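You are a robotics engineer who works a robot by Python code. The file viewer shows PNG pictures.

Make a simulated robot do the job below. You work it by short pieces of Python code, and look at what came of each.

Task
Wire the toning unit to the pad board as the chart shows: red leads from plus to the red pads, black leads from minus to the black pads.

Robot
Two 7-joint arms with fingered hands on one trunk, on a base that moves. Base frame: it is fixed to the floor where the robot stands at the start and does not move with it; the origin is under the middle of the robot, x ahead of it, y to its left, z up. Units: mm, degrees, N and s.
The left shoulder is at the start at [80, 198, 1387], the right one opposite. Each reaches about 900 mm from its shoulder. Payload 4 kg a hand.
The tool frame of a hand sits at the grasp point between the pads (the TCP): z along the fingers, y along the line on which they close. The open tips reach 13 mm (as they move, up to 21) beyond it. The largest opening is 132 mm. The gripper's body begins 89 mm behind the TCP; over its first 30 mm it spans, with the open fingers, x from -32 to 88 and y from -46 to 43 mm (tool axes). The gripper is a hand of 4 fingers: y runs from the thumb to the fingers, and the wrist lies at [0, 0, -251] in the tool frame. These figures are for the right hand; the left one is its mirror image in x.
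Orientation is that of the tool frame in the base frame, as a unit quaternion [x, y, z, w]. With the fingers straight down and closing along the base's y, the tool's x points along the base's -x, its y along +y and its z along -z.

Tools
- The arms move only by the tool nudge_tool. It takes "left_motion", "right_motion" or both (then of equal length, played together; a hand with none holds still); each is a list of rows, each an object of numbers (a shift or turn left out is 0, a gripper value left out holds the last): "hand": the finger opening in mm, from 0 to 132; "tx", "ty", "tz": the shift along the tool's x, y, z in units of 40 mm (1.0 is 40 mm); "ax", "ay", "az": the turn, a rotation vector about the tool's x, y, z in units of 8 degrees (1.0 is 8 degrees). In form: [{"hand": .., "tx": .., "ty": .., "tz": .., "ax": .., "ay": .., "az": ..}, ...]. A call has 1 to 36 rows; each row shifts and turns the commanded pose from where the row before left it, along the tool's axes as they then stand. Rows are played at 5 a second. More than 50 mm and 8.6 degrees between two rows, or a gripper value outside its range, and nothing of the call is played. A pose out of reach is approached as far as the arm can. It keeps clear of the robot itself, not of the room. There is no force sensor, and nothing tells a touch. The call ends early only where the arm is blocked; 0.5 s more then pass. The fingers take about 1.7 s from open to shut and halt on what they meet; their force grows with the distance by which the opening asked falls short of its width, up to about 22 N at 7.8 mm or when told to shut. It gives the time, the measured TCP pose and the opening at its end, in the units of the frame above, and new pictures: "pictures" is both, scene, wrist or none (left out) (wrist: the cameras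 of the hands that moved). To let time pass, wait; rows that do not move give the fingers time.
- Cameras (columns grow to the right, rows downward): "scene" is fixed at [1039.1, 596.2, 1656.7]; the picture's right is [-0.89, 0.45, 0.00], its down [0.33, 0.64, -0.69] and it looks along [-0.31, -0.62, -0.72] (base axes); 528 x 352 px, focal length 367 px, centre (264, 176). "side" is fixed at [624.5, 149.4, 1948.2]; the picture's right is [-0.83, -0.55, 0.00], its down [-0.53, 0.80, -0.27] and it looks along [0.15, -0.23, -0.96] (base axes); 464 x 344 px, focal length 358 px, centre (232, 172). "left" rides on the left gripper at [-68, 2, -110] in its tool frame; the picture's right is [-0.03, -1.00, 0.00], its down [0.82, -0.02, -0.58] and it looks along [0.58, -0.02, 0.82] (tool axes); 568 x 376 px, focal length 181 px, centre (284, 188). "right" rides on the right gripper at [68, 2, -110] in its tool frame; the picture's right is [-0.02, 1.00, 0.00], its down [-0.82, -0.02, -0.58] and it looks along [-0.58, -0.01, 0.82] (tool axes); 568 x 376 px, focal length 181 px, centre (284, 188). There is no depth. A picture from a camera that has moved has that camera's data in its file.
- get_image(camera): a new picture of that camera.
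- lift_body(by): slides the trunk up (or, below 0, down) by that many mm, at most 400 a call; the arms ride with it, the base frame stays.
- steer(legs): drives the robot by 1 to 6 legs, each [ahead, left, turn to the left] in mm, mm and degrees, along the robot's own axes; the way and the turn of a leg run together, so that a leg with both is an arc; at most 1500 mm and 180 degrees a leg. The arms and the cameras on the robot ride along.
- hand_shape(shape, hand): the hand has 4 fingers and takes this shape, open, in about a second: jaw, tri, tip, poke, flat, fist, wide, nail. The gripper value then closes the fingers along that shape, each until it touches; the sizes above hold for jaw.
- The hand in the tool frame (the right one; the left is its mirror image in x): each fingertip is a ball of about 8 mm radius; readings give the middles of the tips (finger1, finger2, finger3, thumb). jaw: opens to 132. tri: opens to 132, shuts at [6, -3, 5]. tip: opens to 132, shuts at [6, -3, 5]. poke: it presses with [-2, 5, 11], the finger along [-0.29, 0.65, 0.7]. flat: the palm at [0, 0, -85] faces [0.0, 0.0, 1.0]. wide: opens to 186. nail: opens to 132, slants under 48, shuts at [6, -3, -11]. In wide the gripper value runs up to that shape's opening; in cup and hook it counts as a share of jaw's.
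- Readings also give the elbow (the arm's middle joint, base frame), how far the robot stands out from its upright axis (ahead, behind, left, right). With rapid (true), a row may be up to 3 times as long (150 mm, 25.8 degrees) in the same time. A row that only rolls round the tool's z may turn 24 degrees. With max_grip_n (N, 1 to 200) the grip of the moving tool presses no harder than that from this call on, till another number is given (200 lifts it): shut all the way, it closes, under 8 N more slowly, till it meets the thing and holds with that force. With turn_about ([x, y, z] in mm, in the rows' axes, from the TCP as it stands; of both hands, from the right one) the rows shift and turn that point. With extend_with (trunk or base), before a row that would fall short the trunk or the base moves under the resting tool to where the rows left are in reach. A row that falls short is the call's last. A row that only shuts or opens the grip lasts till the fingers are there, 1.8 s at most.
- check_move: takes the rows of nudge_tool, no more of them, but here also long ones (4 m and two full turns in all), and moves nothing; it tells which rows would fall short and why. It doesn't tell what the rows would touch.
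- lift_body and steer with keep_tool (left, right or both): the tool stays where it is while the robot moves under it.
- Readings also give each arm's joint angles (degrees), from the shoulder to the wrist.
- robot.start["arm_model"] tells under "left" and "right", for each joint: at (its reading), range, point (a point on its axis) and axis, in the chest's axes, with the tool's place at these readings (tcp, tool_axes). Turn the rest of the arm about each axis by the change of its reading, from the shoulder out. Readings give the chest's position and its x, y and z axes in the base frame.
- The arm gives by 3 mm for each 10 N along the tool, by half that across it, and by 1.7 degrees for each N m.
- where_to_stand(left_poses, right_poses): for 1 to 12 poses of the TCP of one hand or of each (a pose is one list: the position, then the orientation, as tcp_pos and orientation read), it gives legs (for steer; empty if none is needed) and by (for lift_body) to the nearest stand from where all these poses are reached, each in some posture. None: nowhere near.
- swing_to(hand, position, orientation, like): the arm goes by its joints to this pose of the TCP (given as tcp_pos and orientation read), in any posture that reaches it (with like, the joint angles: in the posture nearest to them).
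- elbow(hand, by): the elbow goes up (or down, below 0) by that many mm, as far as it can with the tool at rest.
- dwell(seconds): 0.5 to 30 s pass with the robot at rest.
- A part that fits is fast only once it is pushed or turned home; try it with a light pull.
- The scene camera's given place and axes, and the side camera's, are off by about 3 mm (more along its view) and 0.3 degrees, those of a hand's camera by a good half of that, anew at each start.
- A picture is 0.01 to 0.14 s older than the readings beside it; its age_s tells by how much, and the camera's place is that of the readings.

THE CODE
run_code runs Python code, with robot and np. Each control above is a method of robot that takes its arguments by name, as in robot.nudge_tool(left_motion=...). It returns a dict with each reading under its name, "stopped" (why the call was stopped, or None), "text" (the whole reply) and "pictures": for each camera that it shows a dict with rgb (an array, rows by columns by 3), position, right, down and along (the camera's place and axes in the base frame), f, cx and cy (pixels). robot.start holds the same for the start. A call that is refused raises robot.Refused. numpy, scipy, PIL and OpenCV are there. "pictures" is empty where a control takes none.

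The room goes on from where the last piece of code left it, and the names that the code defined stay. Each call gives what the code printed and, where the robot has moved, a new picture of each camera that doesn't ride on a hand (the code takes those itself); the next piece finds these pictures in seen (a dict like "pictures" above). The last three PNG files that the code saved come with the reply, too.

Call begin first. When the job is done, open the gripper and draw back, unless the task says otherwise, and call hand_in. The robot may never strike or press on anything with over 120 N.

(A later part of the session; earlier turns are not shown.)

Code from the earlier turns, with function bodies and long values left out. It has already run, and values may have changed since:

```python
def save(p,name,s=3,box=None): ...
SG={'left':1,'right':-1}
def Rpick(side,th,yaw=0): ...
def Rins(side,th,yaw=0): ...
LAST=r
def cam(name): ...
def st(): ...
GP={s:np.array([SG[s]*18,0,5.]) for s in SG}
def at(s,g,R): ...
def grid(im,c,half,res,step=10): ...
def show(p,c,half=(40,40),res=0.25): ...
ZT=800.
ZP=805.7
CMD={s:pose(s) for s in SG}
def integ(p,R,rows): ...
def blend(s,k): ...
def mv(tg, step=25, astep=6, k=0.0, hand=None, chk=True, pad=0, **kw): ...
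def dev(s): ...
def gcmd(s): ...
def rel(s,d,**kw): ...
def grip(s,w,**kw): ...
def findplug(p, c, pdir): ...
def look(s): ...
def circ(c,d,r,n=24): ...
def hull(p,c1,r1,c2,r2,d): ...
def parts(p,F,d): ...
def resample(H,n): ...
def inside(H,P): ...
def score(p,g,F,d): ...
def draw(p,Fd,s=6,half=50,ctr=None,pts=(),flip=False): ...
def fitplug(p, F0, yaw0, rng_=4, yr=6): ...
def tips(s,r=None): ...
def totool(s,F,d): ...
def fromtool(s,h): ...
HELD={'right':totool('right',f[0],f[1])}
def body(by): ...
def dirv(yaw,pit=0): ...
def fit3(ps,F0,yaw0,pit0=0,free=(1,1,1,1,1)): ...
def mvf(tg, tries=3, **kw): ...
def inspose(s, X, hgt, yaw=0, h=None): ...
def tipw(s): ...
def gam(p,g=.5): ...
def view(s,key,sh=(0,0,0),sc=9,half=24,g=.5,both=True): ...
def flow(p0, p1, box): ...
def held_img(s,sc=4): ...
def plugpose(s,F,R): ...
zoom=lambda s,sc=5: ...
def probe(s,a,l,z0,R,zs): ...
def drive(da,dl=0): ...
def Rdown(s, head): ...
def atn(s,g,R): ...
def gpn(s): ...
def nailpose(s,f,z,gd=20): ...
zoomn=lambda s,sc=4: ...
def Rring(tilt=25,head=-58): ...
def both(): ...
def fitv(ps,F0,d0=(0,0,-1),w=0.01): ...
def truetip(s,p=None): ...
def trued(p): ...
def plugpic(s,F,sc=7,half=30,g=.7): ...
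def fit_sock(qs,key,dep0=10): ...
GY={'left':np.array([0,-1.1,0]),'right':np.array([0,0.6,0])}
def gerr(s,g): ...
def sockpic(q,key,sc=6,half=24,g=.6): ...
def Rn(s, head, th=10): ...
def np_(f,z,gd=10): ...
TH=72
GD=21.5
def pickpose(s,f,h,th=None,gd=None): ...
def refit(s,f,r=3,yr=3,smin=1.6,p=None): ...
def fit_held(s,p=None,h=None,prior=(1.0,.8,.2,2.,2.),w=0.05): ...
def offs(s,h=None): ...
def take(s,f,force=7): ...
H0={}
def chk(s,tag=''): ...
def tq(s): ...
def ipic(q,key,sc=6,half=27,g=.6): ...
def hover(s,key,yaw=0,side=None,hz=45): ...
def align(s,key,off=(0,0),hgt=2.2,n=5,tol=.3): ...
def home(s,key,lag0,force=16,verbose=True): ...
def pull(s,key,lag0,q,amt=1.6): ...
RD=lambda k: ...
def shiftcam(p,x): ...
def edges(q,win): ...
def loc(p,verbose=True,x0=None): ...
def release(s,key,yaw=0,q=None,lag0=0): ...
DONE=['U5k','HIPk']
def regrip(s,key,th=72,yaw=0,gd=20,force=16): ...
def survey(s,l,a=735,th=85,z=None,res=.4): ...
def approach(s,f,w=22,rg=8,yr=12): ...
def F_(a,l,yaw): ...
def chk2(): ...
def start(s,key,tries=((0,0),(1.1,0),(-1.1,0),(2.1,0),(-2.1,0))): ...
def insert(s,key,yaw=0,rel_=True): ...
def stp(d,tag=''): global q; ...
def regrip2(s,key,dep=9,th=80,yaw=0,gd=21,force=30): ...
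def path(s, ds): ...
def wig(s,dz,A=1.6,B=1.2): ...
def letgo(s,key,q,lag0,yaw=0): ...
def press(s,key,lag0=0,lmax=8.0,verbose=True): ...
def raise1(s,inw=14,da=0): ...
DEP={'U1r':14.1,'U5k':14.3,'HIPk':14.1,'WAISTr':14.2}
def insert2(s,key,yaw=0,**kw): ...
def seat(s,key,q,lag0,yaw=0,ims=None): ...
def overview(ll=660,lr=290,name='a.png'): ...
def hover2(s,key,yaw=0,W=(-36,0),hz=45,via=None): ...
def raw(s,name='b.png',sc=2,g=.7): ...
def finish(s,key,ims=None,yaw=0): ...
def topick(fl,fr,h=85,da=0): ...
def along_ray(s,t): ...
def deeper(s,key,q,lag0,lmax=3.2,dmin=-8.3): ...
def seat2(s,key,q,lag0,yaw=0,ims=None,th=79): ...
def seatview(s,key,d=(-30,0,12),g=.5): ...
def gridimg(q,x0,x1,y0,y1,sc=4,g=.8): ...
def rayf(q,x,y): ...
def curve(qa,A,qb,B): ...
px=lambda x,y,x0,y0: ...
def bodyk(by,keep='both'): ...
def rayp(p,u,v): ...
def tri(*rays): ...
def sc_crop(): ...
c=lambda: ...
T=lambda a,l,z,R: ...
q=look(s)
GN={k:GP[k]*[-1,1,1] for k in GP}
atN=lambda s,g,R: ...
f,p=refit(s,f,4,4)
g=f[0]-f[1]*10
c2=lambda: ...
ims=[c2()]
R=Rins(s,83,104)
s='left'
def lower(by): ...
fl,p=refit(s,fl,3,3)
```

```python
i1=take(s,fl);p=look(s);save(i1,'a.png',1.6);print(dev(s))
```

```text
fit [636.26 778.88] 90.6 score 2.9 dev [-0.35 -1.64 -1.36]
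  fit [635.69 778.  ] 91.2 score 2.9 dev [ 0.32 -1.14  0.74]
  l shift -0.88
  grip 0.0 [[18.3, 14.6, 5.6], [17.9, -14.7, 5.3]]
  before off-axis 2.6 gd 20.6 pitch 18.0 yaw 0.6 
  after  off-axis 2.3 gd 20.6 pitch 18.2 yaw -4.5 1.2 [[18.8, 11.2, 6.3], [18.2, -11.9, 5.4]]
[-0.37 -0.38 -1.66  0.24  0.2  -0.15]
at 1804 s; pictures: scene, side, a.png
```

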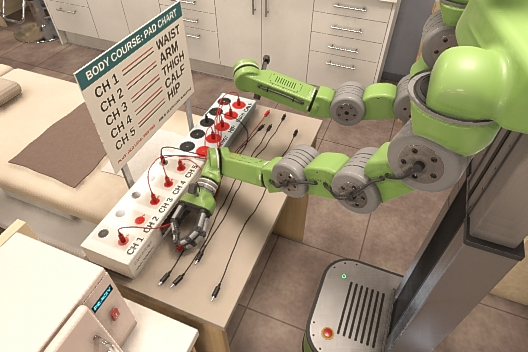

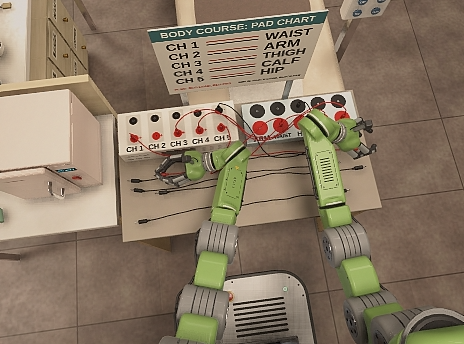

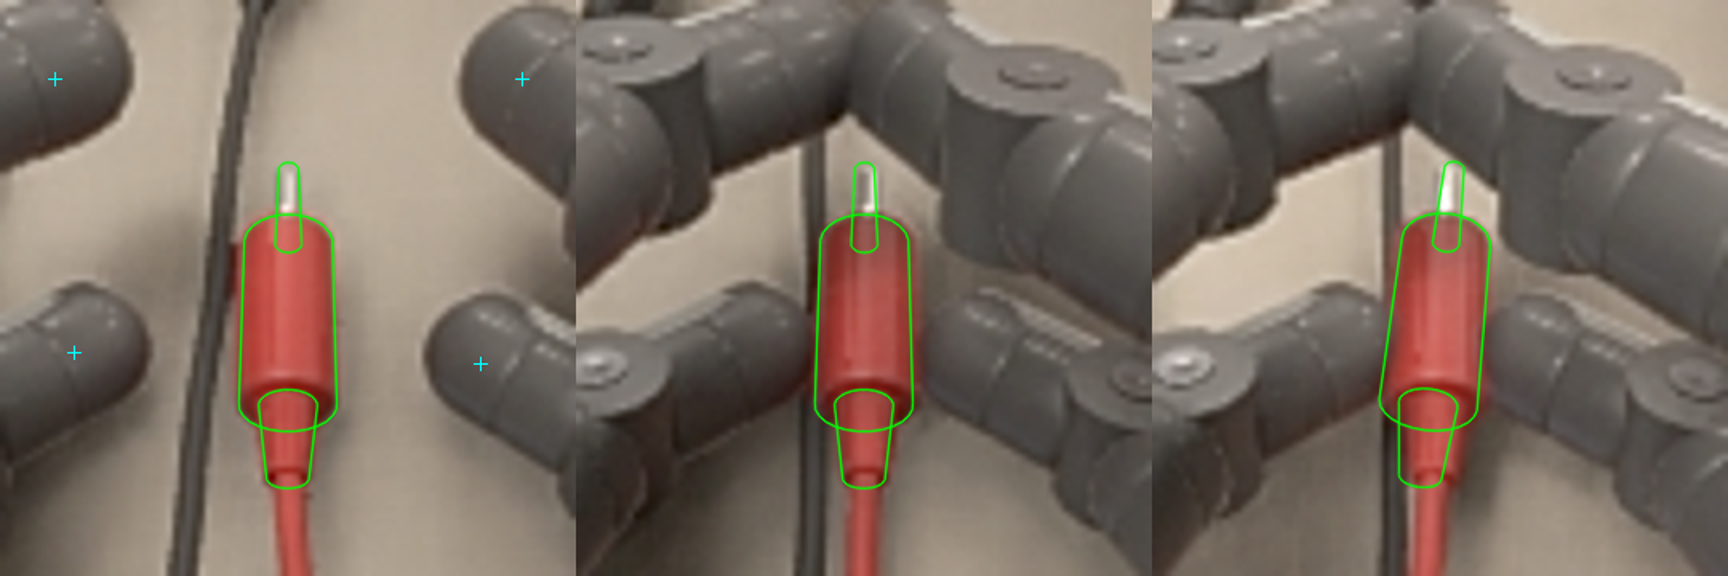

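```python
HELD[s]=H0[s]
raise1(s,14,-12);p,h,sc_=chk(s,s)
save(draw(gam(p,.7),[fromtool(s,h)],5,90),'a.png',1);save(cam('scene')['rgb'][150:320,100:280],'b.png',5)
```

```text
left off-axis 2.3 gd 20.6 pitch 18.0 yaw -1.2 score 2.1 w 0.0 [ 11.2 -11.9] t 1807.8
at 1809 s; pictures: scene, side, a.png, b.png
```

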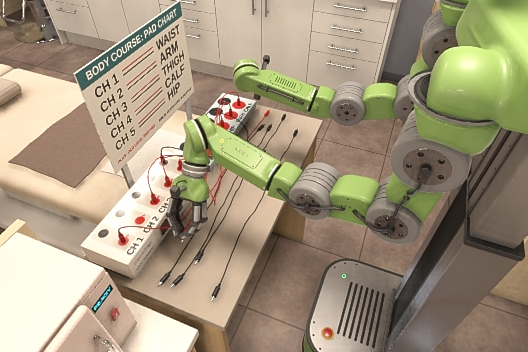

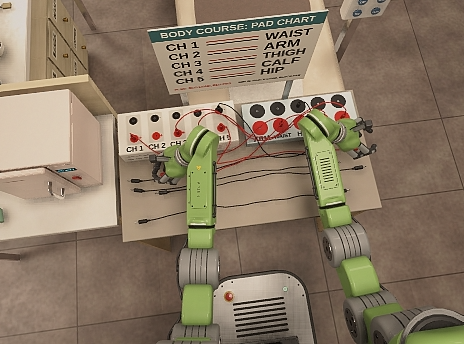

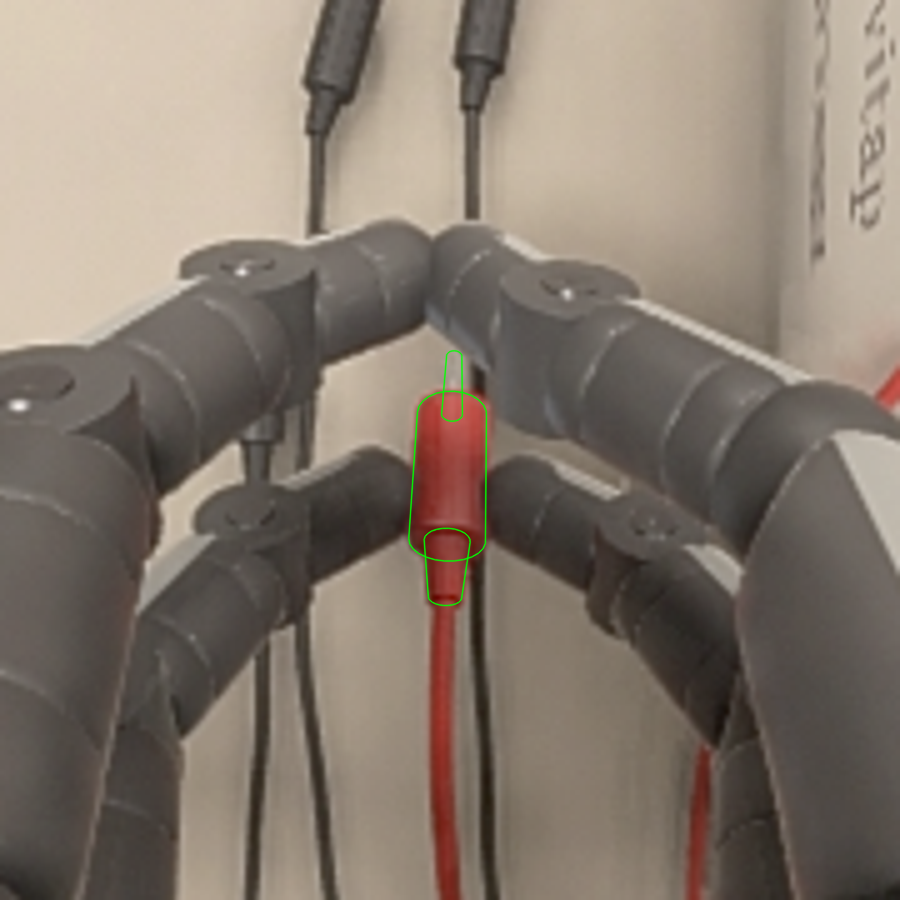

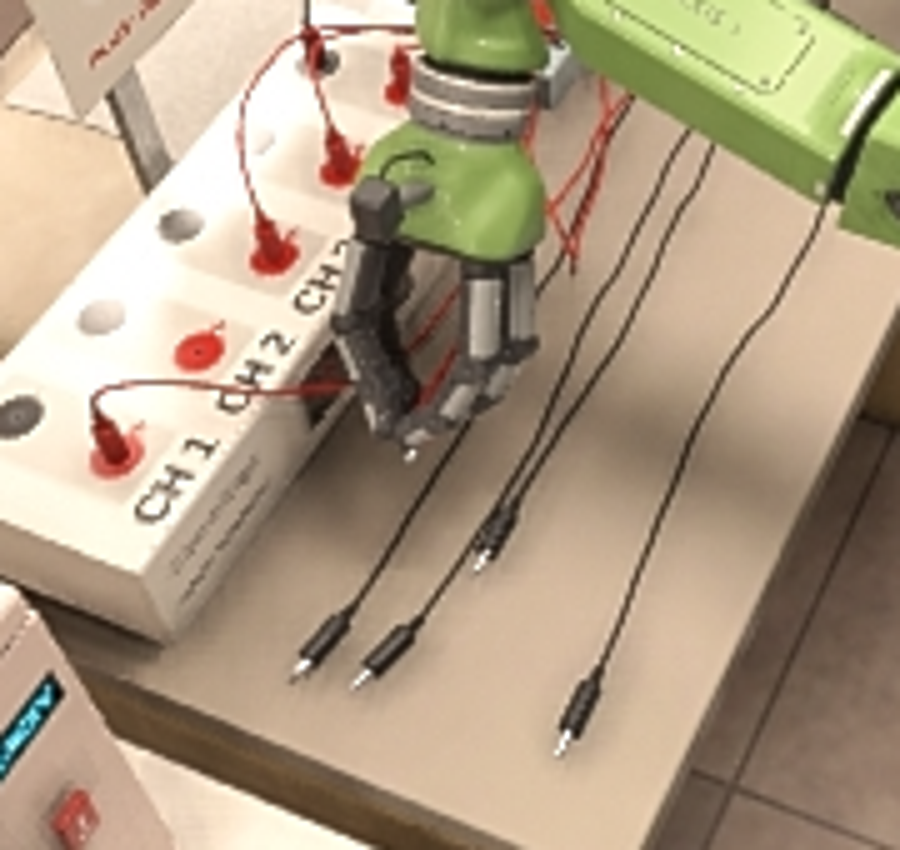

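```python
YB={'left':0.,'right':0.}
def pickpose(s,f,h,th=None,gd=None):
    F,d=f[0],f[1];g=F-d*(gd or GD);R=Rpick(s,th or TH,f[2]-90*SG[s]+YB[s])
    return at(s,np.array([g[0],g[1],ZT+8+h])-R@GY[s],R)
s='right';grip(s,18)
mvf({s:pickpose(s,F_(640,103,-88),55,th=60)},step=14,astep=5,k=.4)
fr,p=refit(s,F_(644,105,-92),8,9)
save(show(p,(640,140,804),(70,80),.25),'a.png',1)
```

```text
fit [644.41 100.77] -92.4 score 2.7 dev [-0.3  -0.16 -0.29]
at 1814 s; pictures: scene, side, a.png
```

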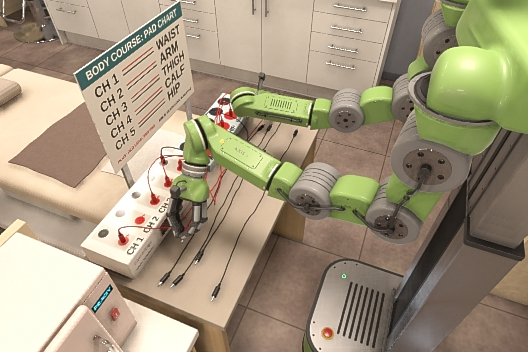

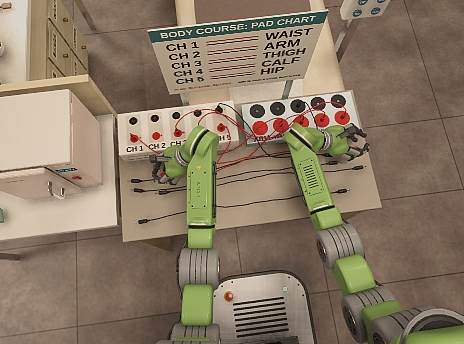

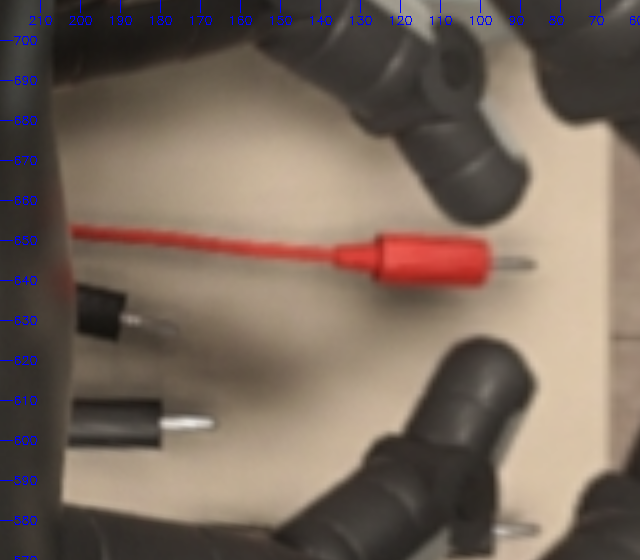

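```python
YB['right']=5.5
mv({s:pickpose(s,fr,30,th=67)},step=12,astep=4,k=.4);fr,p=refit(s,fr,4,4)
mv({s:pickpose(s,fr,13)},step=8,astep=3,k=.4);fr,p=refit(s,fr,3,3)
i2=take(s,fr);YB['right']=0;save(i2,'a.png',1.4)
```

```text
fit [644.37 100.11] -92.4 score 2.8 dev [ 0.33 -0.13  0.05]
  fit [644.86  99.68] -92.6 score 2.9 dev [ 0.17 -0.25  0.38]
  fit [644.5   98.54] -92.8 score 2.8 dev [-0.88  0.25 -0.66]
  fit [644.2   99.54] -92.4 score 2.8 dev [ 1.42 -0.22  0.74]
  l shift -0.99
  grip 0.4 [[-17.8, 12.7, 5.9], [-17.0, -11.3, 4.3]]
  before off-axis 2.6 gd 20.6 pitch 18.0 yaw 5.0 
  after  off-axis 3.0 gd 20.5 pitch 17.8 yaw 2.8 2.2 [[-18.1, 12.7, 6.4], [-17.9, -11.5, 4.4]]
at 1825 s; pictures: scene, side, a.png
```

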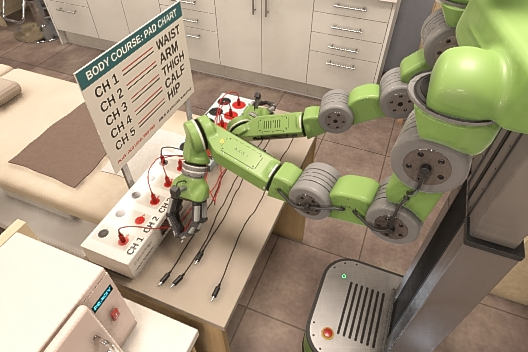

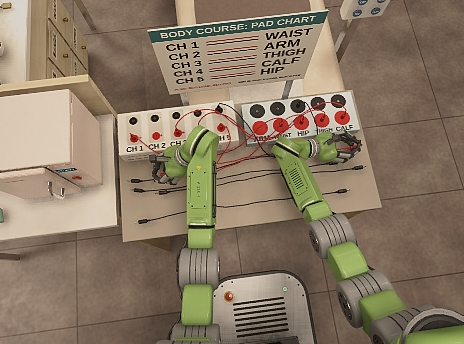

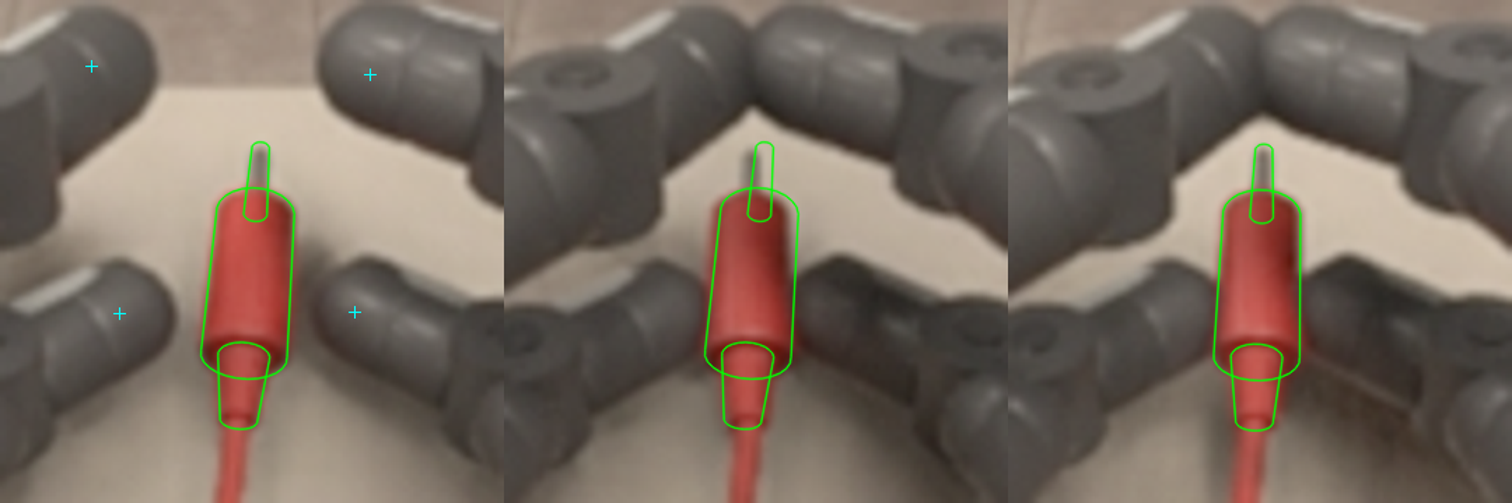

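```python
raise1('right',18,-14)
body(40);st()
mvf({'left':at('left',[590,731,920],Rpick('left',42)),'right':at('right',[590,146,920],Rpick('right',42))},step=8,astep=4,k=.3)
a1=cam('side')['rgb'][90:250,105:385];b1=cam('scene')['rgb'][90:300,100:330]
mvf({'left':at('left',[510,731,925],Rpick('left',42)),'right':at('right',[510,146,925],Rpick('right',42))},step=8,astep=4,k=.3)
a2=cam('side')['rgb'][90:250,105:385];b2=cam('scene')['rgb'][90:300,100:330]
save(np.hstack([a1,a2]),'a.png',3.4);save(np.hstack([b1,b2]),'b.png',4);save(chk2(),'c.png',1.2)
```

```text
left [622.44 750.94 924.2 ] z [-0.0, 0.58, -0.82] w 0.0 q [-7.4, 4.5, 59.7, 38.8, 12.5, -132.6, -132.6] elb [ 317.1   647.22 1099.2 ]
right [632.17 129.27 924.7 ] z [0.0, -0.57, -0.82] w 0.3 q [0.1, 7.6, 55.6, 40.5, 8.6, -125.7, -144.1] elb [ 324.56  274.9  1098.  ]
chest [  60.37  472.76 1306.6 ] t 1830.0
left off-axis 2.1 gd 20.6 pitch 19.8 yaw -1.1 score 2.3 w 0.0 [ 11.2 -11.9] t 1836.1
right off-axis 2.5 gd 20.5 pitch 17.9 yaw 2.6 score 2.8 w 0.3 [ 12.2 -12.2] t 1836.1
at 1838 s; pictures: scene, side, a.png, b.png, c.png
```

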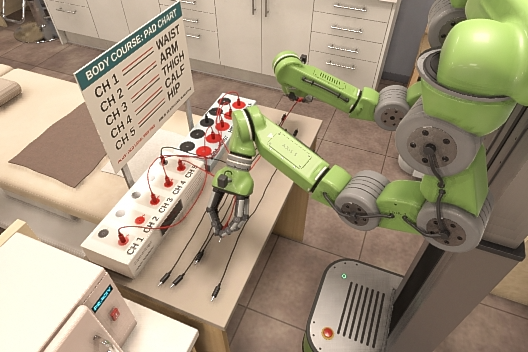

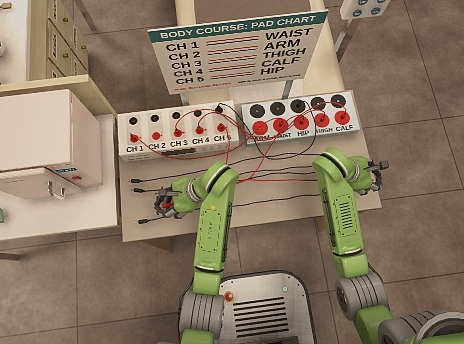

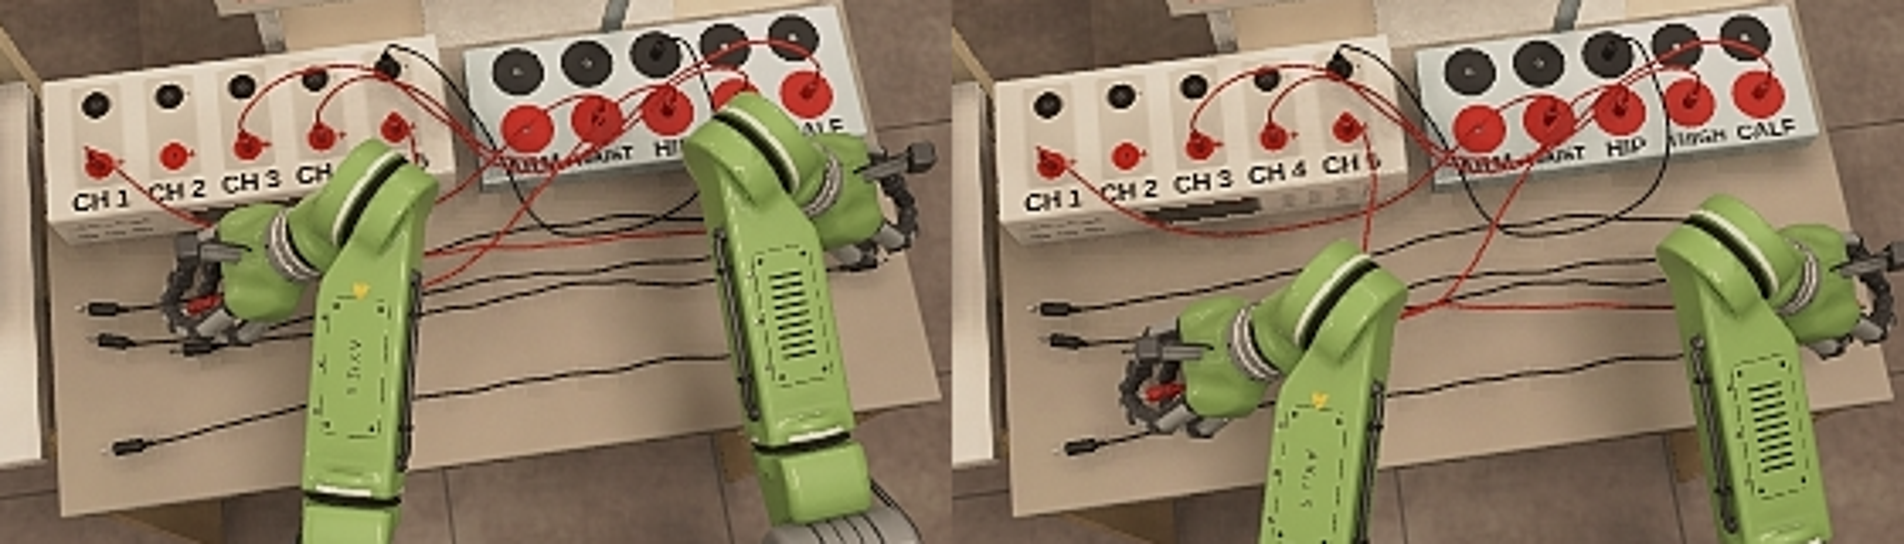

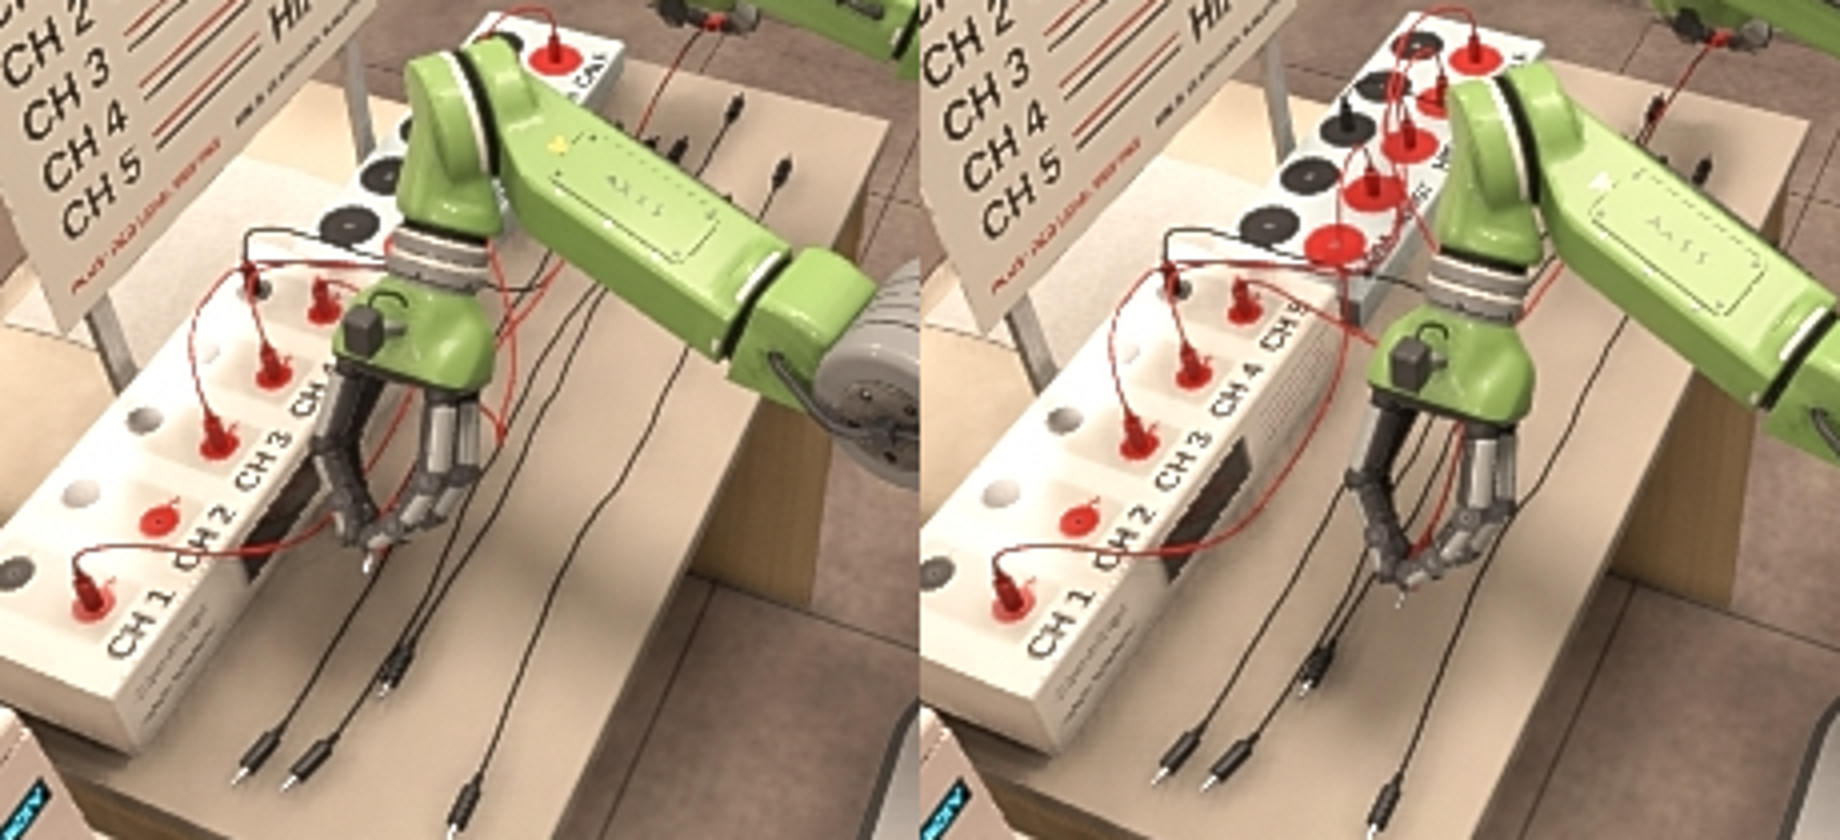

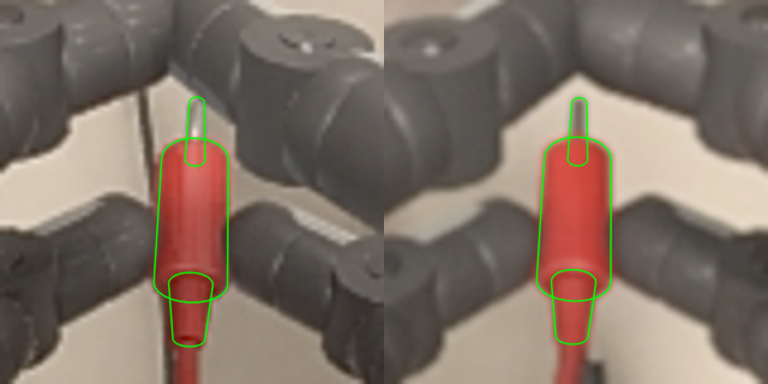

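```python
drive(-45);a1=cam('side')['rgb'][90:270,105:385];b1=cam('scene')['rgb'][90:300,100:330]
drive(-45);a2=cam('side')['rgb'][90:270,105:385];b2=cam('scene')['rgb'][90:300,100:330]
save(np.hstack([a1,a2]),'a.png',3.4);save(np.hstack([b1,b2]),'b.png',4);save(chk2(),'c.png',1.2);st()
```

```text
chest [  10.54  473.67 1306.5 ] [368.9, 302.3, -49.1]
chest [ -34.18  474.65 1306.1 ] [337.3, 334.8, -49.1]
left off-axis 2.3 gd 20.6 pitch 19.5 yaw -1.2 score 2.7 w 0.0 [ 11.2 -11.9] t 1843.7
right off-axis 2.7 gd 20.5 pitch 18.8 yaw 2.4 score 2.4 w 0.3 [ 12.2 -12.2] t 1843.7
left [417.44 740.86 941.7 ] z [0.0, 0.67, -0.75] w 0.0 q [-14.5, -25.7, 77.1, 54.7, 14.3, -145.7, -122.2] elb [ 125.1   649.96 1073.8 ]
right [417.93 135.83 942.  ] z [0.0, -0.67, -0.74] w 0.3 q [-4.7, -25.5, 71.4, 63.0, 6.7, -135.8, -138.9] elb [ 118.08  282.93 1063.4 ]
chest [ -34.18  474.65 1306.1 ] t 1843.7
at 1846 s; pictures: scene, side, a.png, b.png, c.png
```

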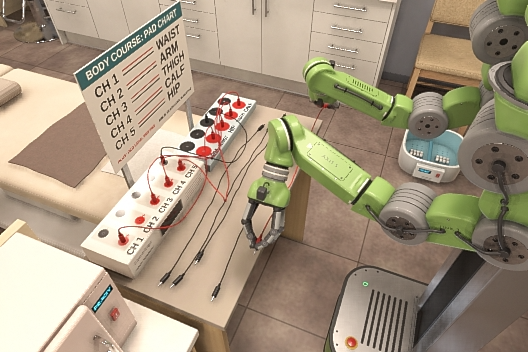

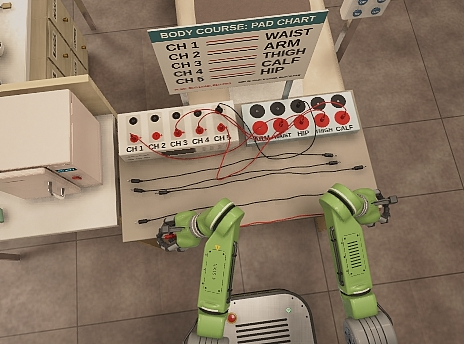

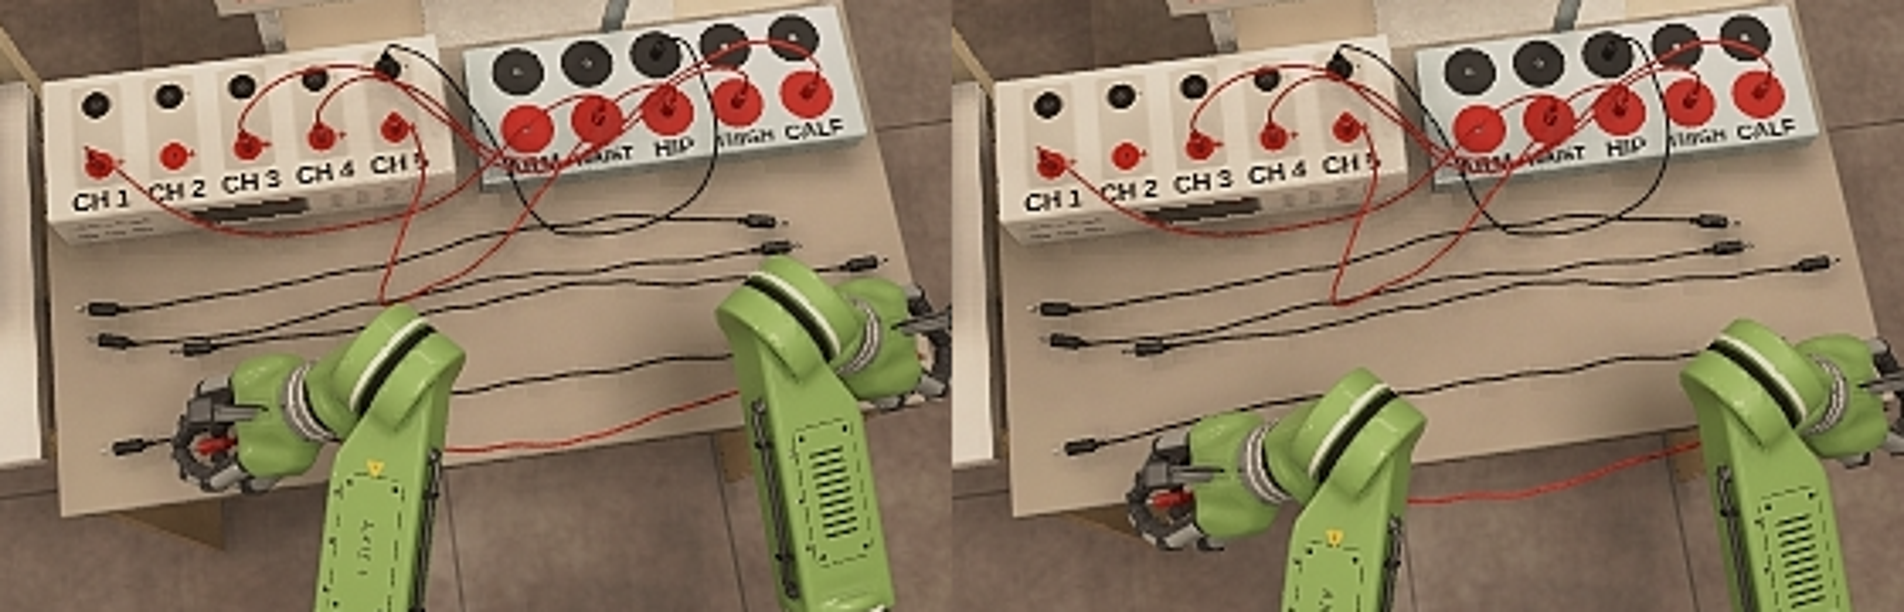

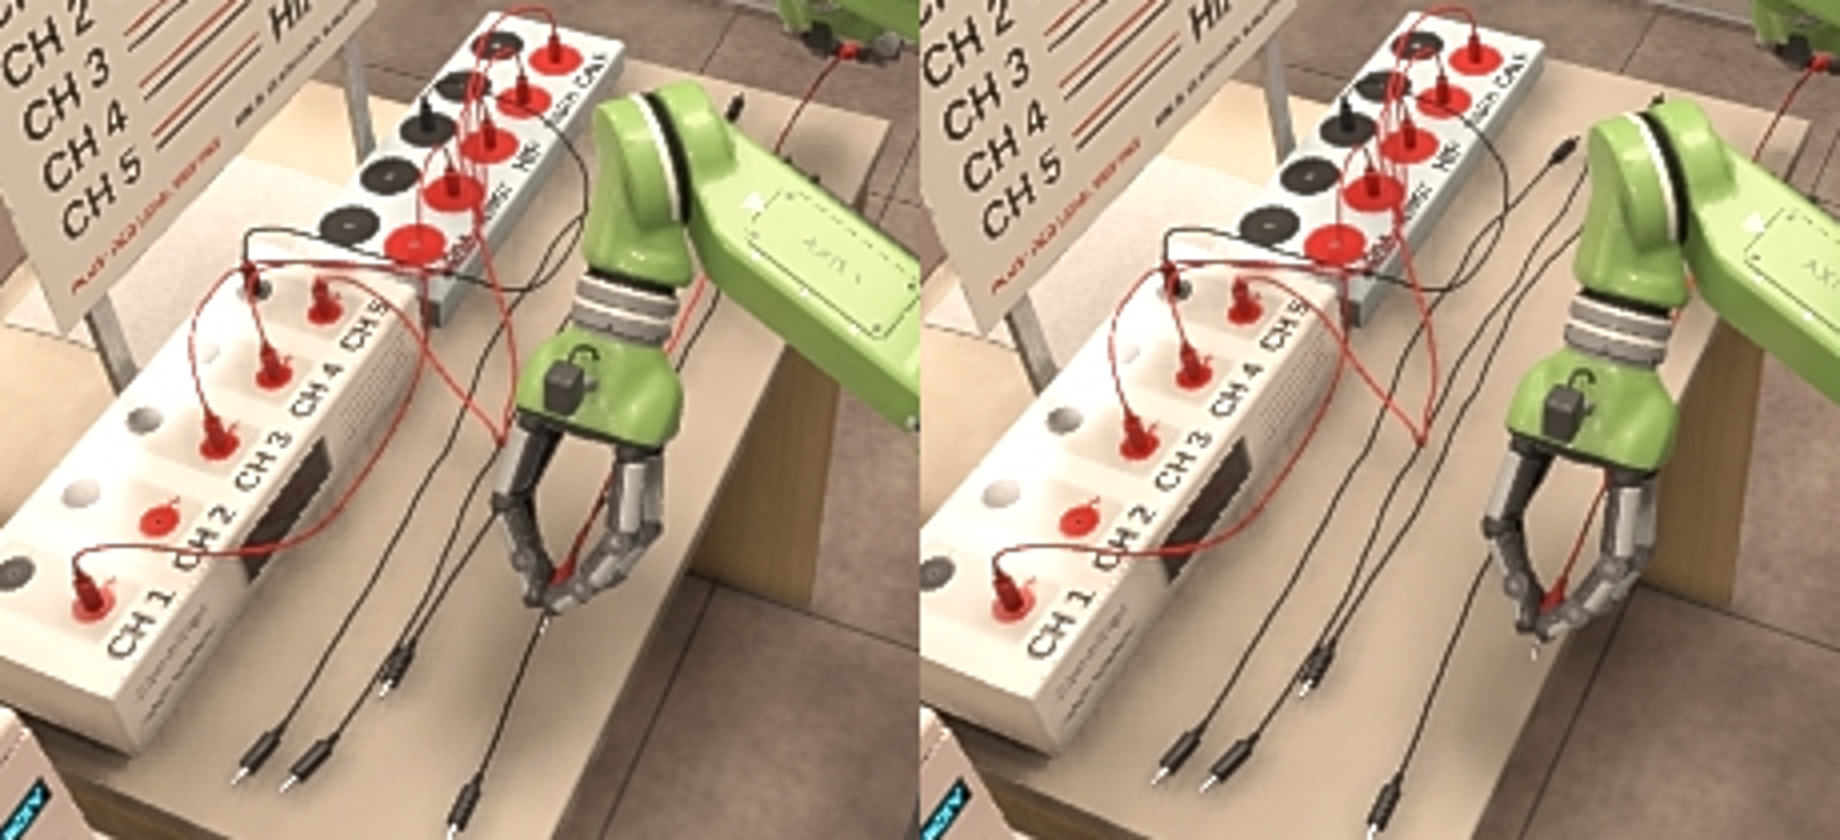

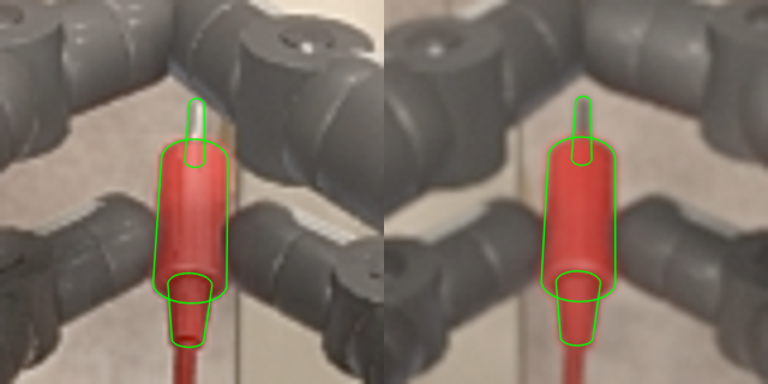

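```python
mvf({'left':at('left',[450,765,975],Rpick('left',35)),'right':at('right',[450,185,975],Rpick('right',35))},step=12,astep=4,k=.3)
drive(59+34.2,0)
mvf({'left':at('left',[640,770,1000],Rins('left',72)),'right':at('right',[640,270,990],Rins('right',72))},step=12,astep=4,k=.3)
mvf({'left':at('left',[650,759,985],Rins('left',72)),'right':at('right',[650,410,950],Rins('right',72))},step=12,astep=4,k=.3)
ims=[]
for s in SG:
    p,h,sc_=chk(s,s);ims.append(draw(gam(p,.7),[fromtool(s,h)],6,36,flip=True))
    if sc_>2.2 and np.linalg.norm(h[0]-HELD[s][0])<2: HELD[s]=h
save(np.hstack(ims),'a.png',1.3);raw('right');st()
```

```text
chest [  61.29  473.68 1306.3 ] [393.1, 264.6, -49.5]
left off-axis 2.1 gd 20.6 pitch 19.2 yaw -1.7 score 4.8 w 0.0 [ 11.2 -11.9] t 1861.6
right off-axis 2.3 gd 20.6 pitch 17.4 yaw 1.9 score 3.6 w 0.3 [ 12.2 -12.2] t 1861.6
left [631.36 760.28 984.7 ] z [0.31, -0.0, -0.95] w 0.0 q [12.6, -14.2, 92.2, 38.1, 45.8, -121.6, -59.3] elb [ 268.43  699.46 1123.4 ]
right [630.76 409.94 949.6 ] z [0.31, -0.01, -0.95] w 0.3 q [-18.4, -11.4, 85.0, 38.3, 32.9, -116.1, -34.2] elb [ 267.73  317.28 1110.7 ]
chest [  59.93  475.92 1285.6 ] t 1861.6
at 1863 s; pictures: scene, side, a.png, b.png
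```

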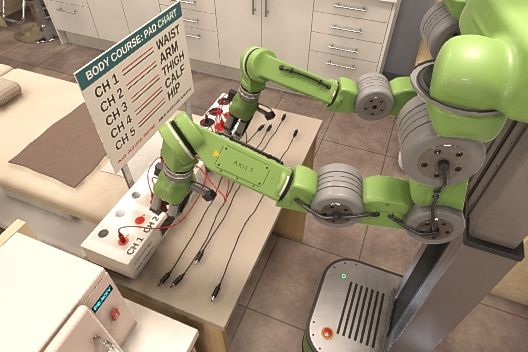

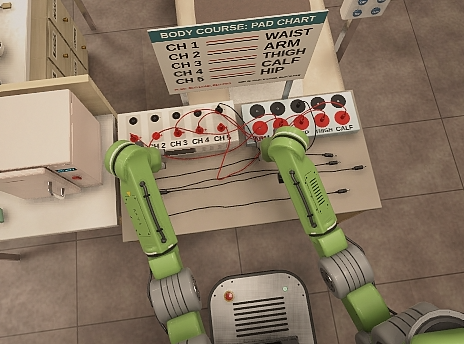

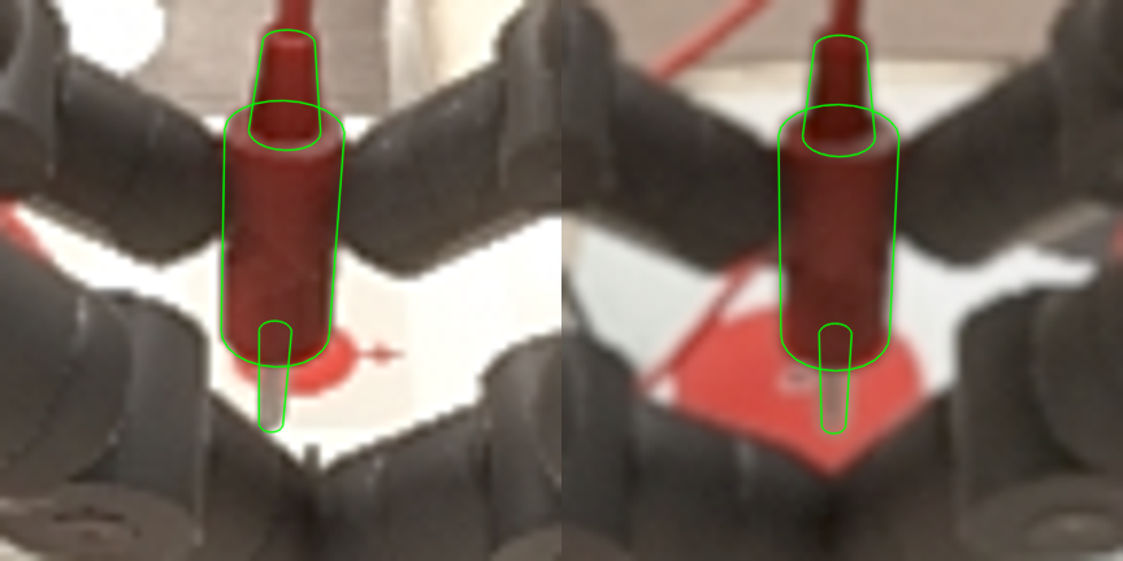

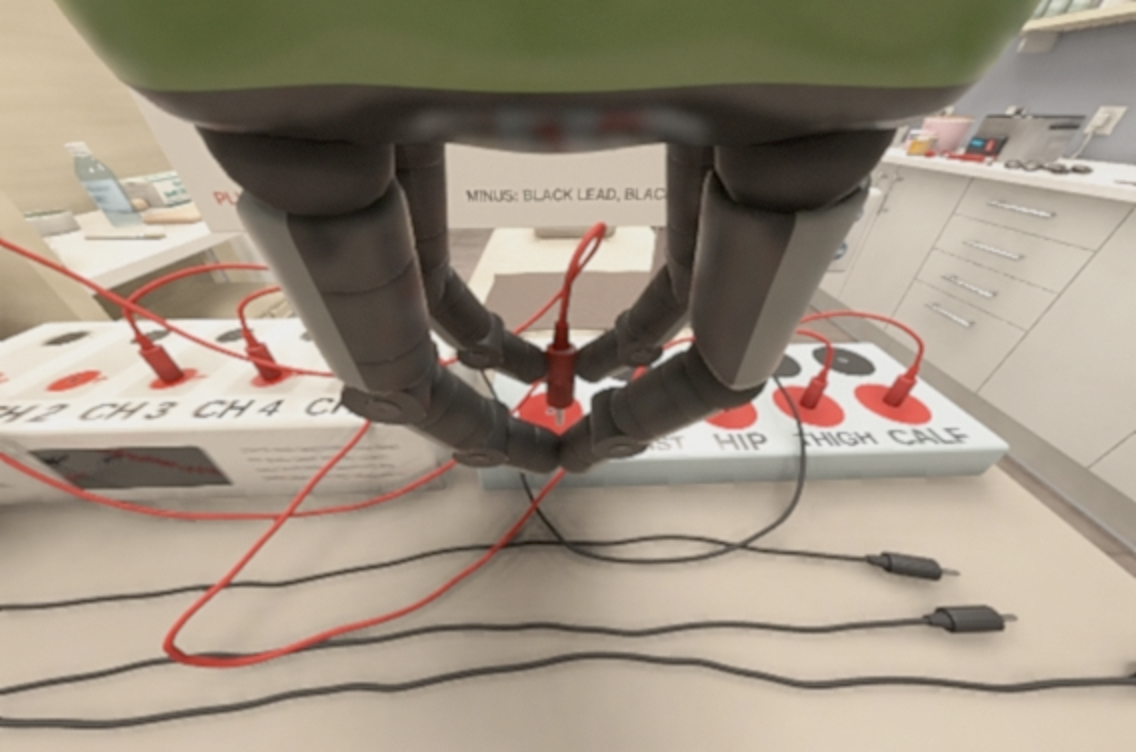

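```python
print(DONE, DEP); st()
ims=[]
for k in SG:
    p,h,sc_=chk(k,k);ims.append(gam(p,.75)['rgb'][::-1,::-1])
save(np.hstack(ims),'a.png',1.7)
save(cam('side')['rgb'][85:250,105:385],'b.png',5)
```

```text
['U5k', 'HIPk', 'WAISTr', 'U1r', 'CALFr', 'U4r', 'THIGHr', 'U3r', 'HIPr', 'U5r'] {'U1r': 14.1, 'U5k': 14.3, 'HIPk': 14.1, 'WAISTr': 14.2, 'CALFr': 13.8, 'U4r': 15.0, 'THIGHr': 15.1, 'U3r': 14.9, 'HIPr': 14.8, 'U5r': 14.0}
left [631.36 760.28 984.7 ] z [0.31, -0.0, -0.95] w 0.0 q [12.6, -14.2, 92.2, 38.1, 45.8, -121.6, -59.3] elb [ 268.43  699.46 1123.4 ]
right [630.76 409.94 949.6 ] z [0.31, -0.01, -0.95] w 0.3 q [-18.4, -11.4, 85.0, 38.3, 32.9, -116.1, -34.2] elb [ 267.73  317.28 1110.7 ]
chest [  59.93  475.92 1285.6 ] t 1861.6
left off-axis 2.1 gd 20.6 pitch 19.3 yaw -1.7 score 4.9 w 0.0 [ 11.2 -11.9] t 1861.6
right off-axis 2.2 gd 20.7 pitch 16.4 yaw 1.9 score 3.6 w 0.3 [ 12.2 -12.2] t 1861.6
at 1867 s; pictures: a.png, b.png
```

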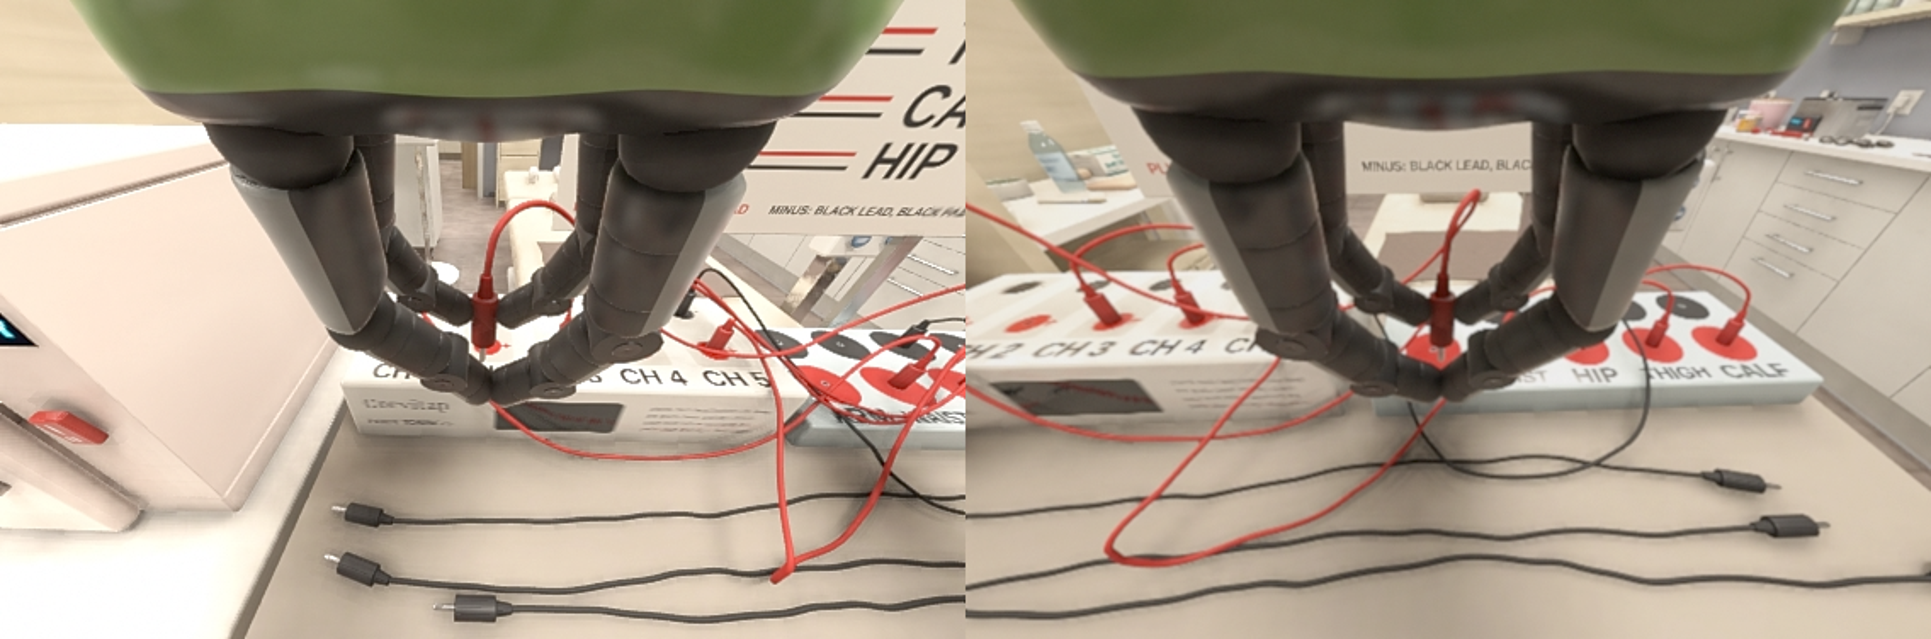

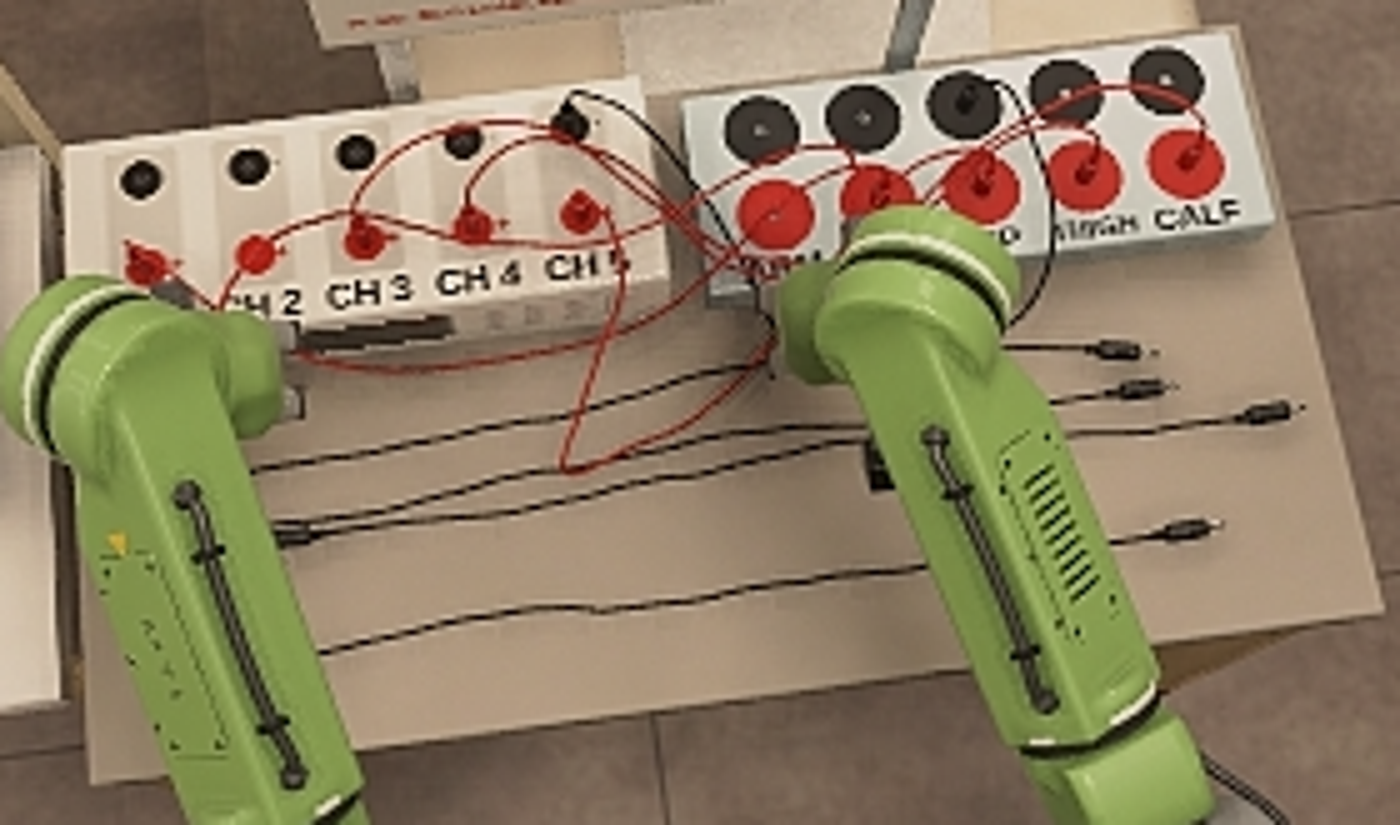

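```python
mvf({'left':at('left',[595,745,975],Rins('left',72)),'right':at('right',[595,410,945],Rins('right',72))},step=12,k=.3)
mvf({'left':at('left',[595,745,895],Rins('left',72)),'right':at('right',[595,410,875],Rins('right',72))},step=10,k=.3)
b1=cam('scene')['rgb'][90:300,80:310]
mvf({'left':at('left',[660,755,925],Rins('left',72)),'right':at('right',[660,415,890],Rins('right',72))},step=8,k=.3)
ims=[]
for k in SG:
    p,h,sc_=chk(k,k);ims.append(gam(p,.75)['rgb'][::-1,::-1])
save(np.hstack(ims),'a.png',1.7);save(np.hstack([b1,cam('scene')['rgb'][90:300,80:310]]),'b.png',4)
```

```text
left off-axis 2.4 gd 20.5 pitch 20.0 yaw -1.6 score 4.9 w 0.0 [ 11.2 -11.9] t 1876.2
right off-axis 2.4 gd 20.7 pitch 16.6 yaw 2.6 score 2.8 w 0.3 [ 12.2 -12.2] t 1876.2
at 1878 s; pictures: scene, side, a.png, b.png
```

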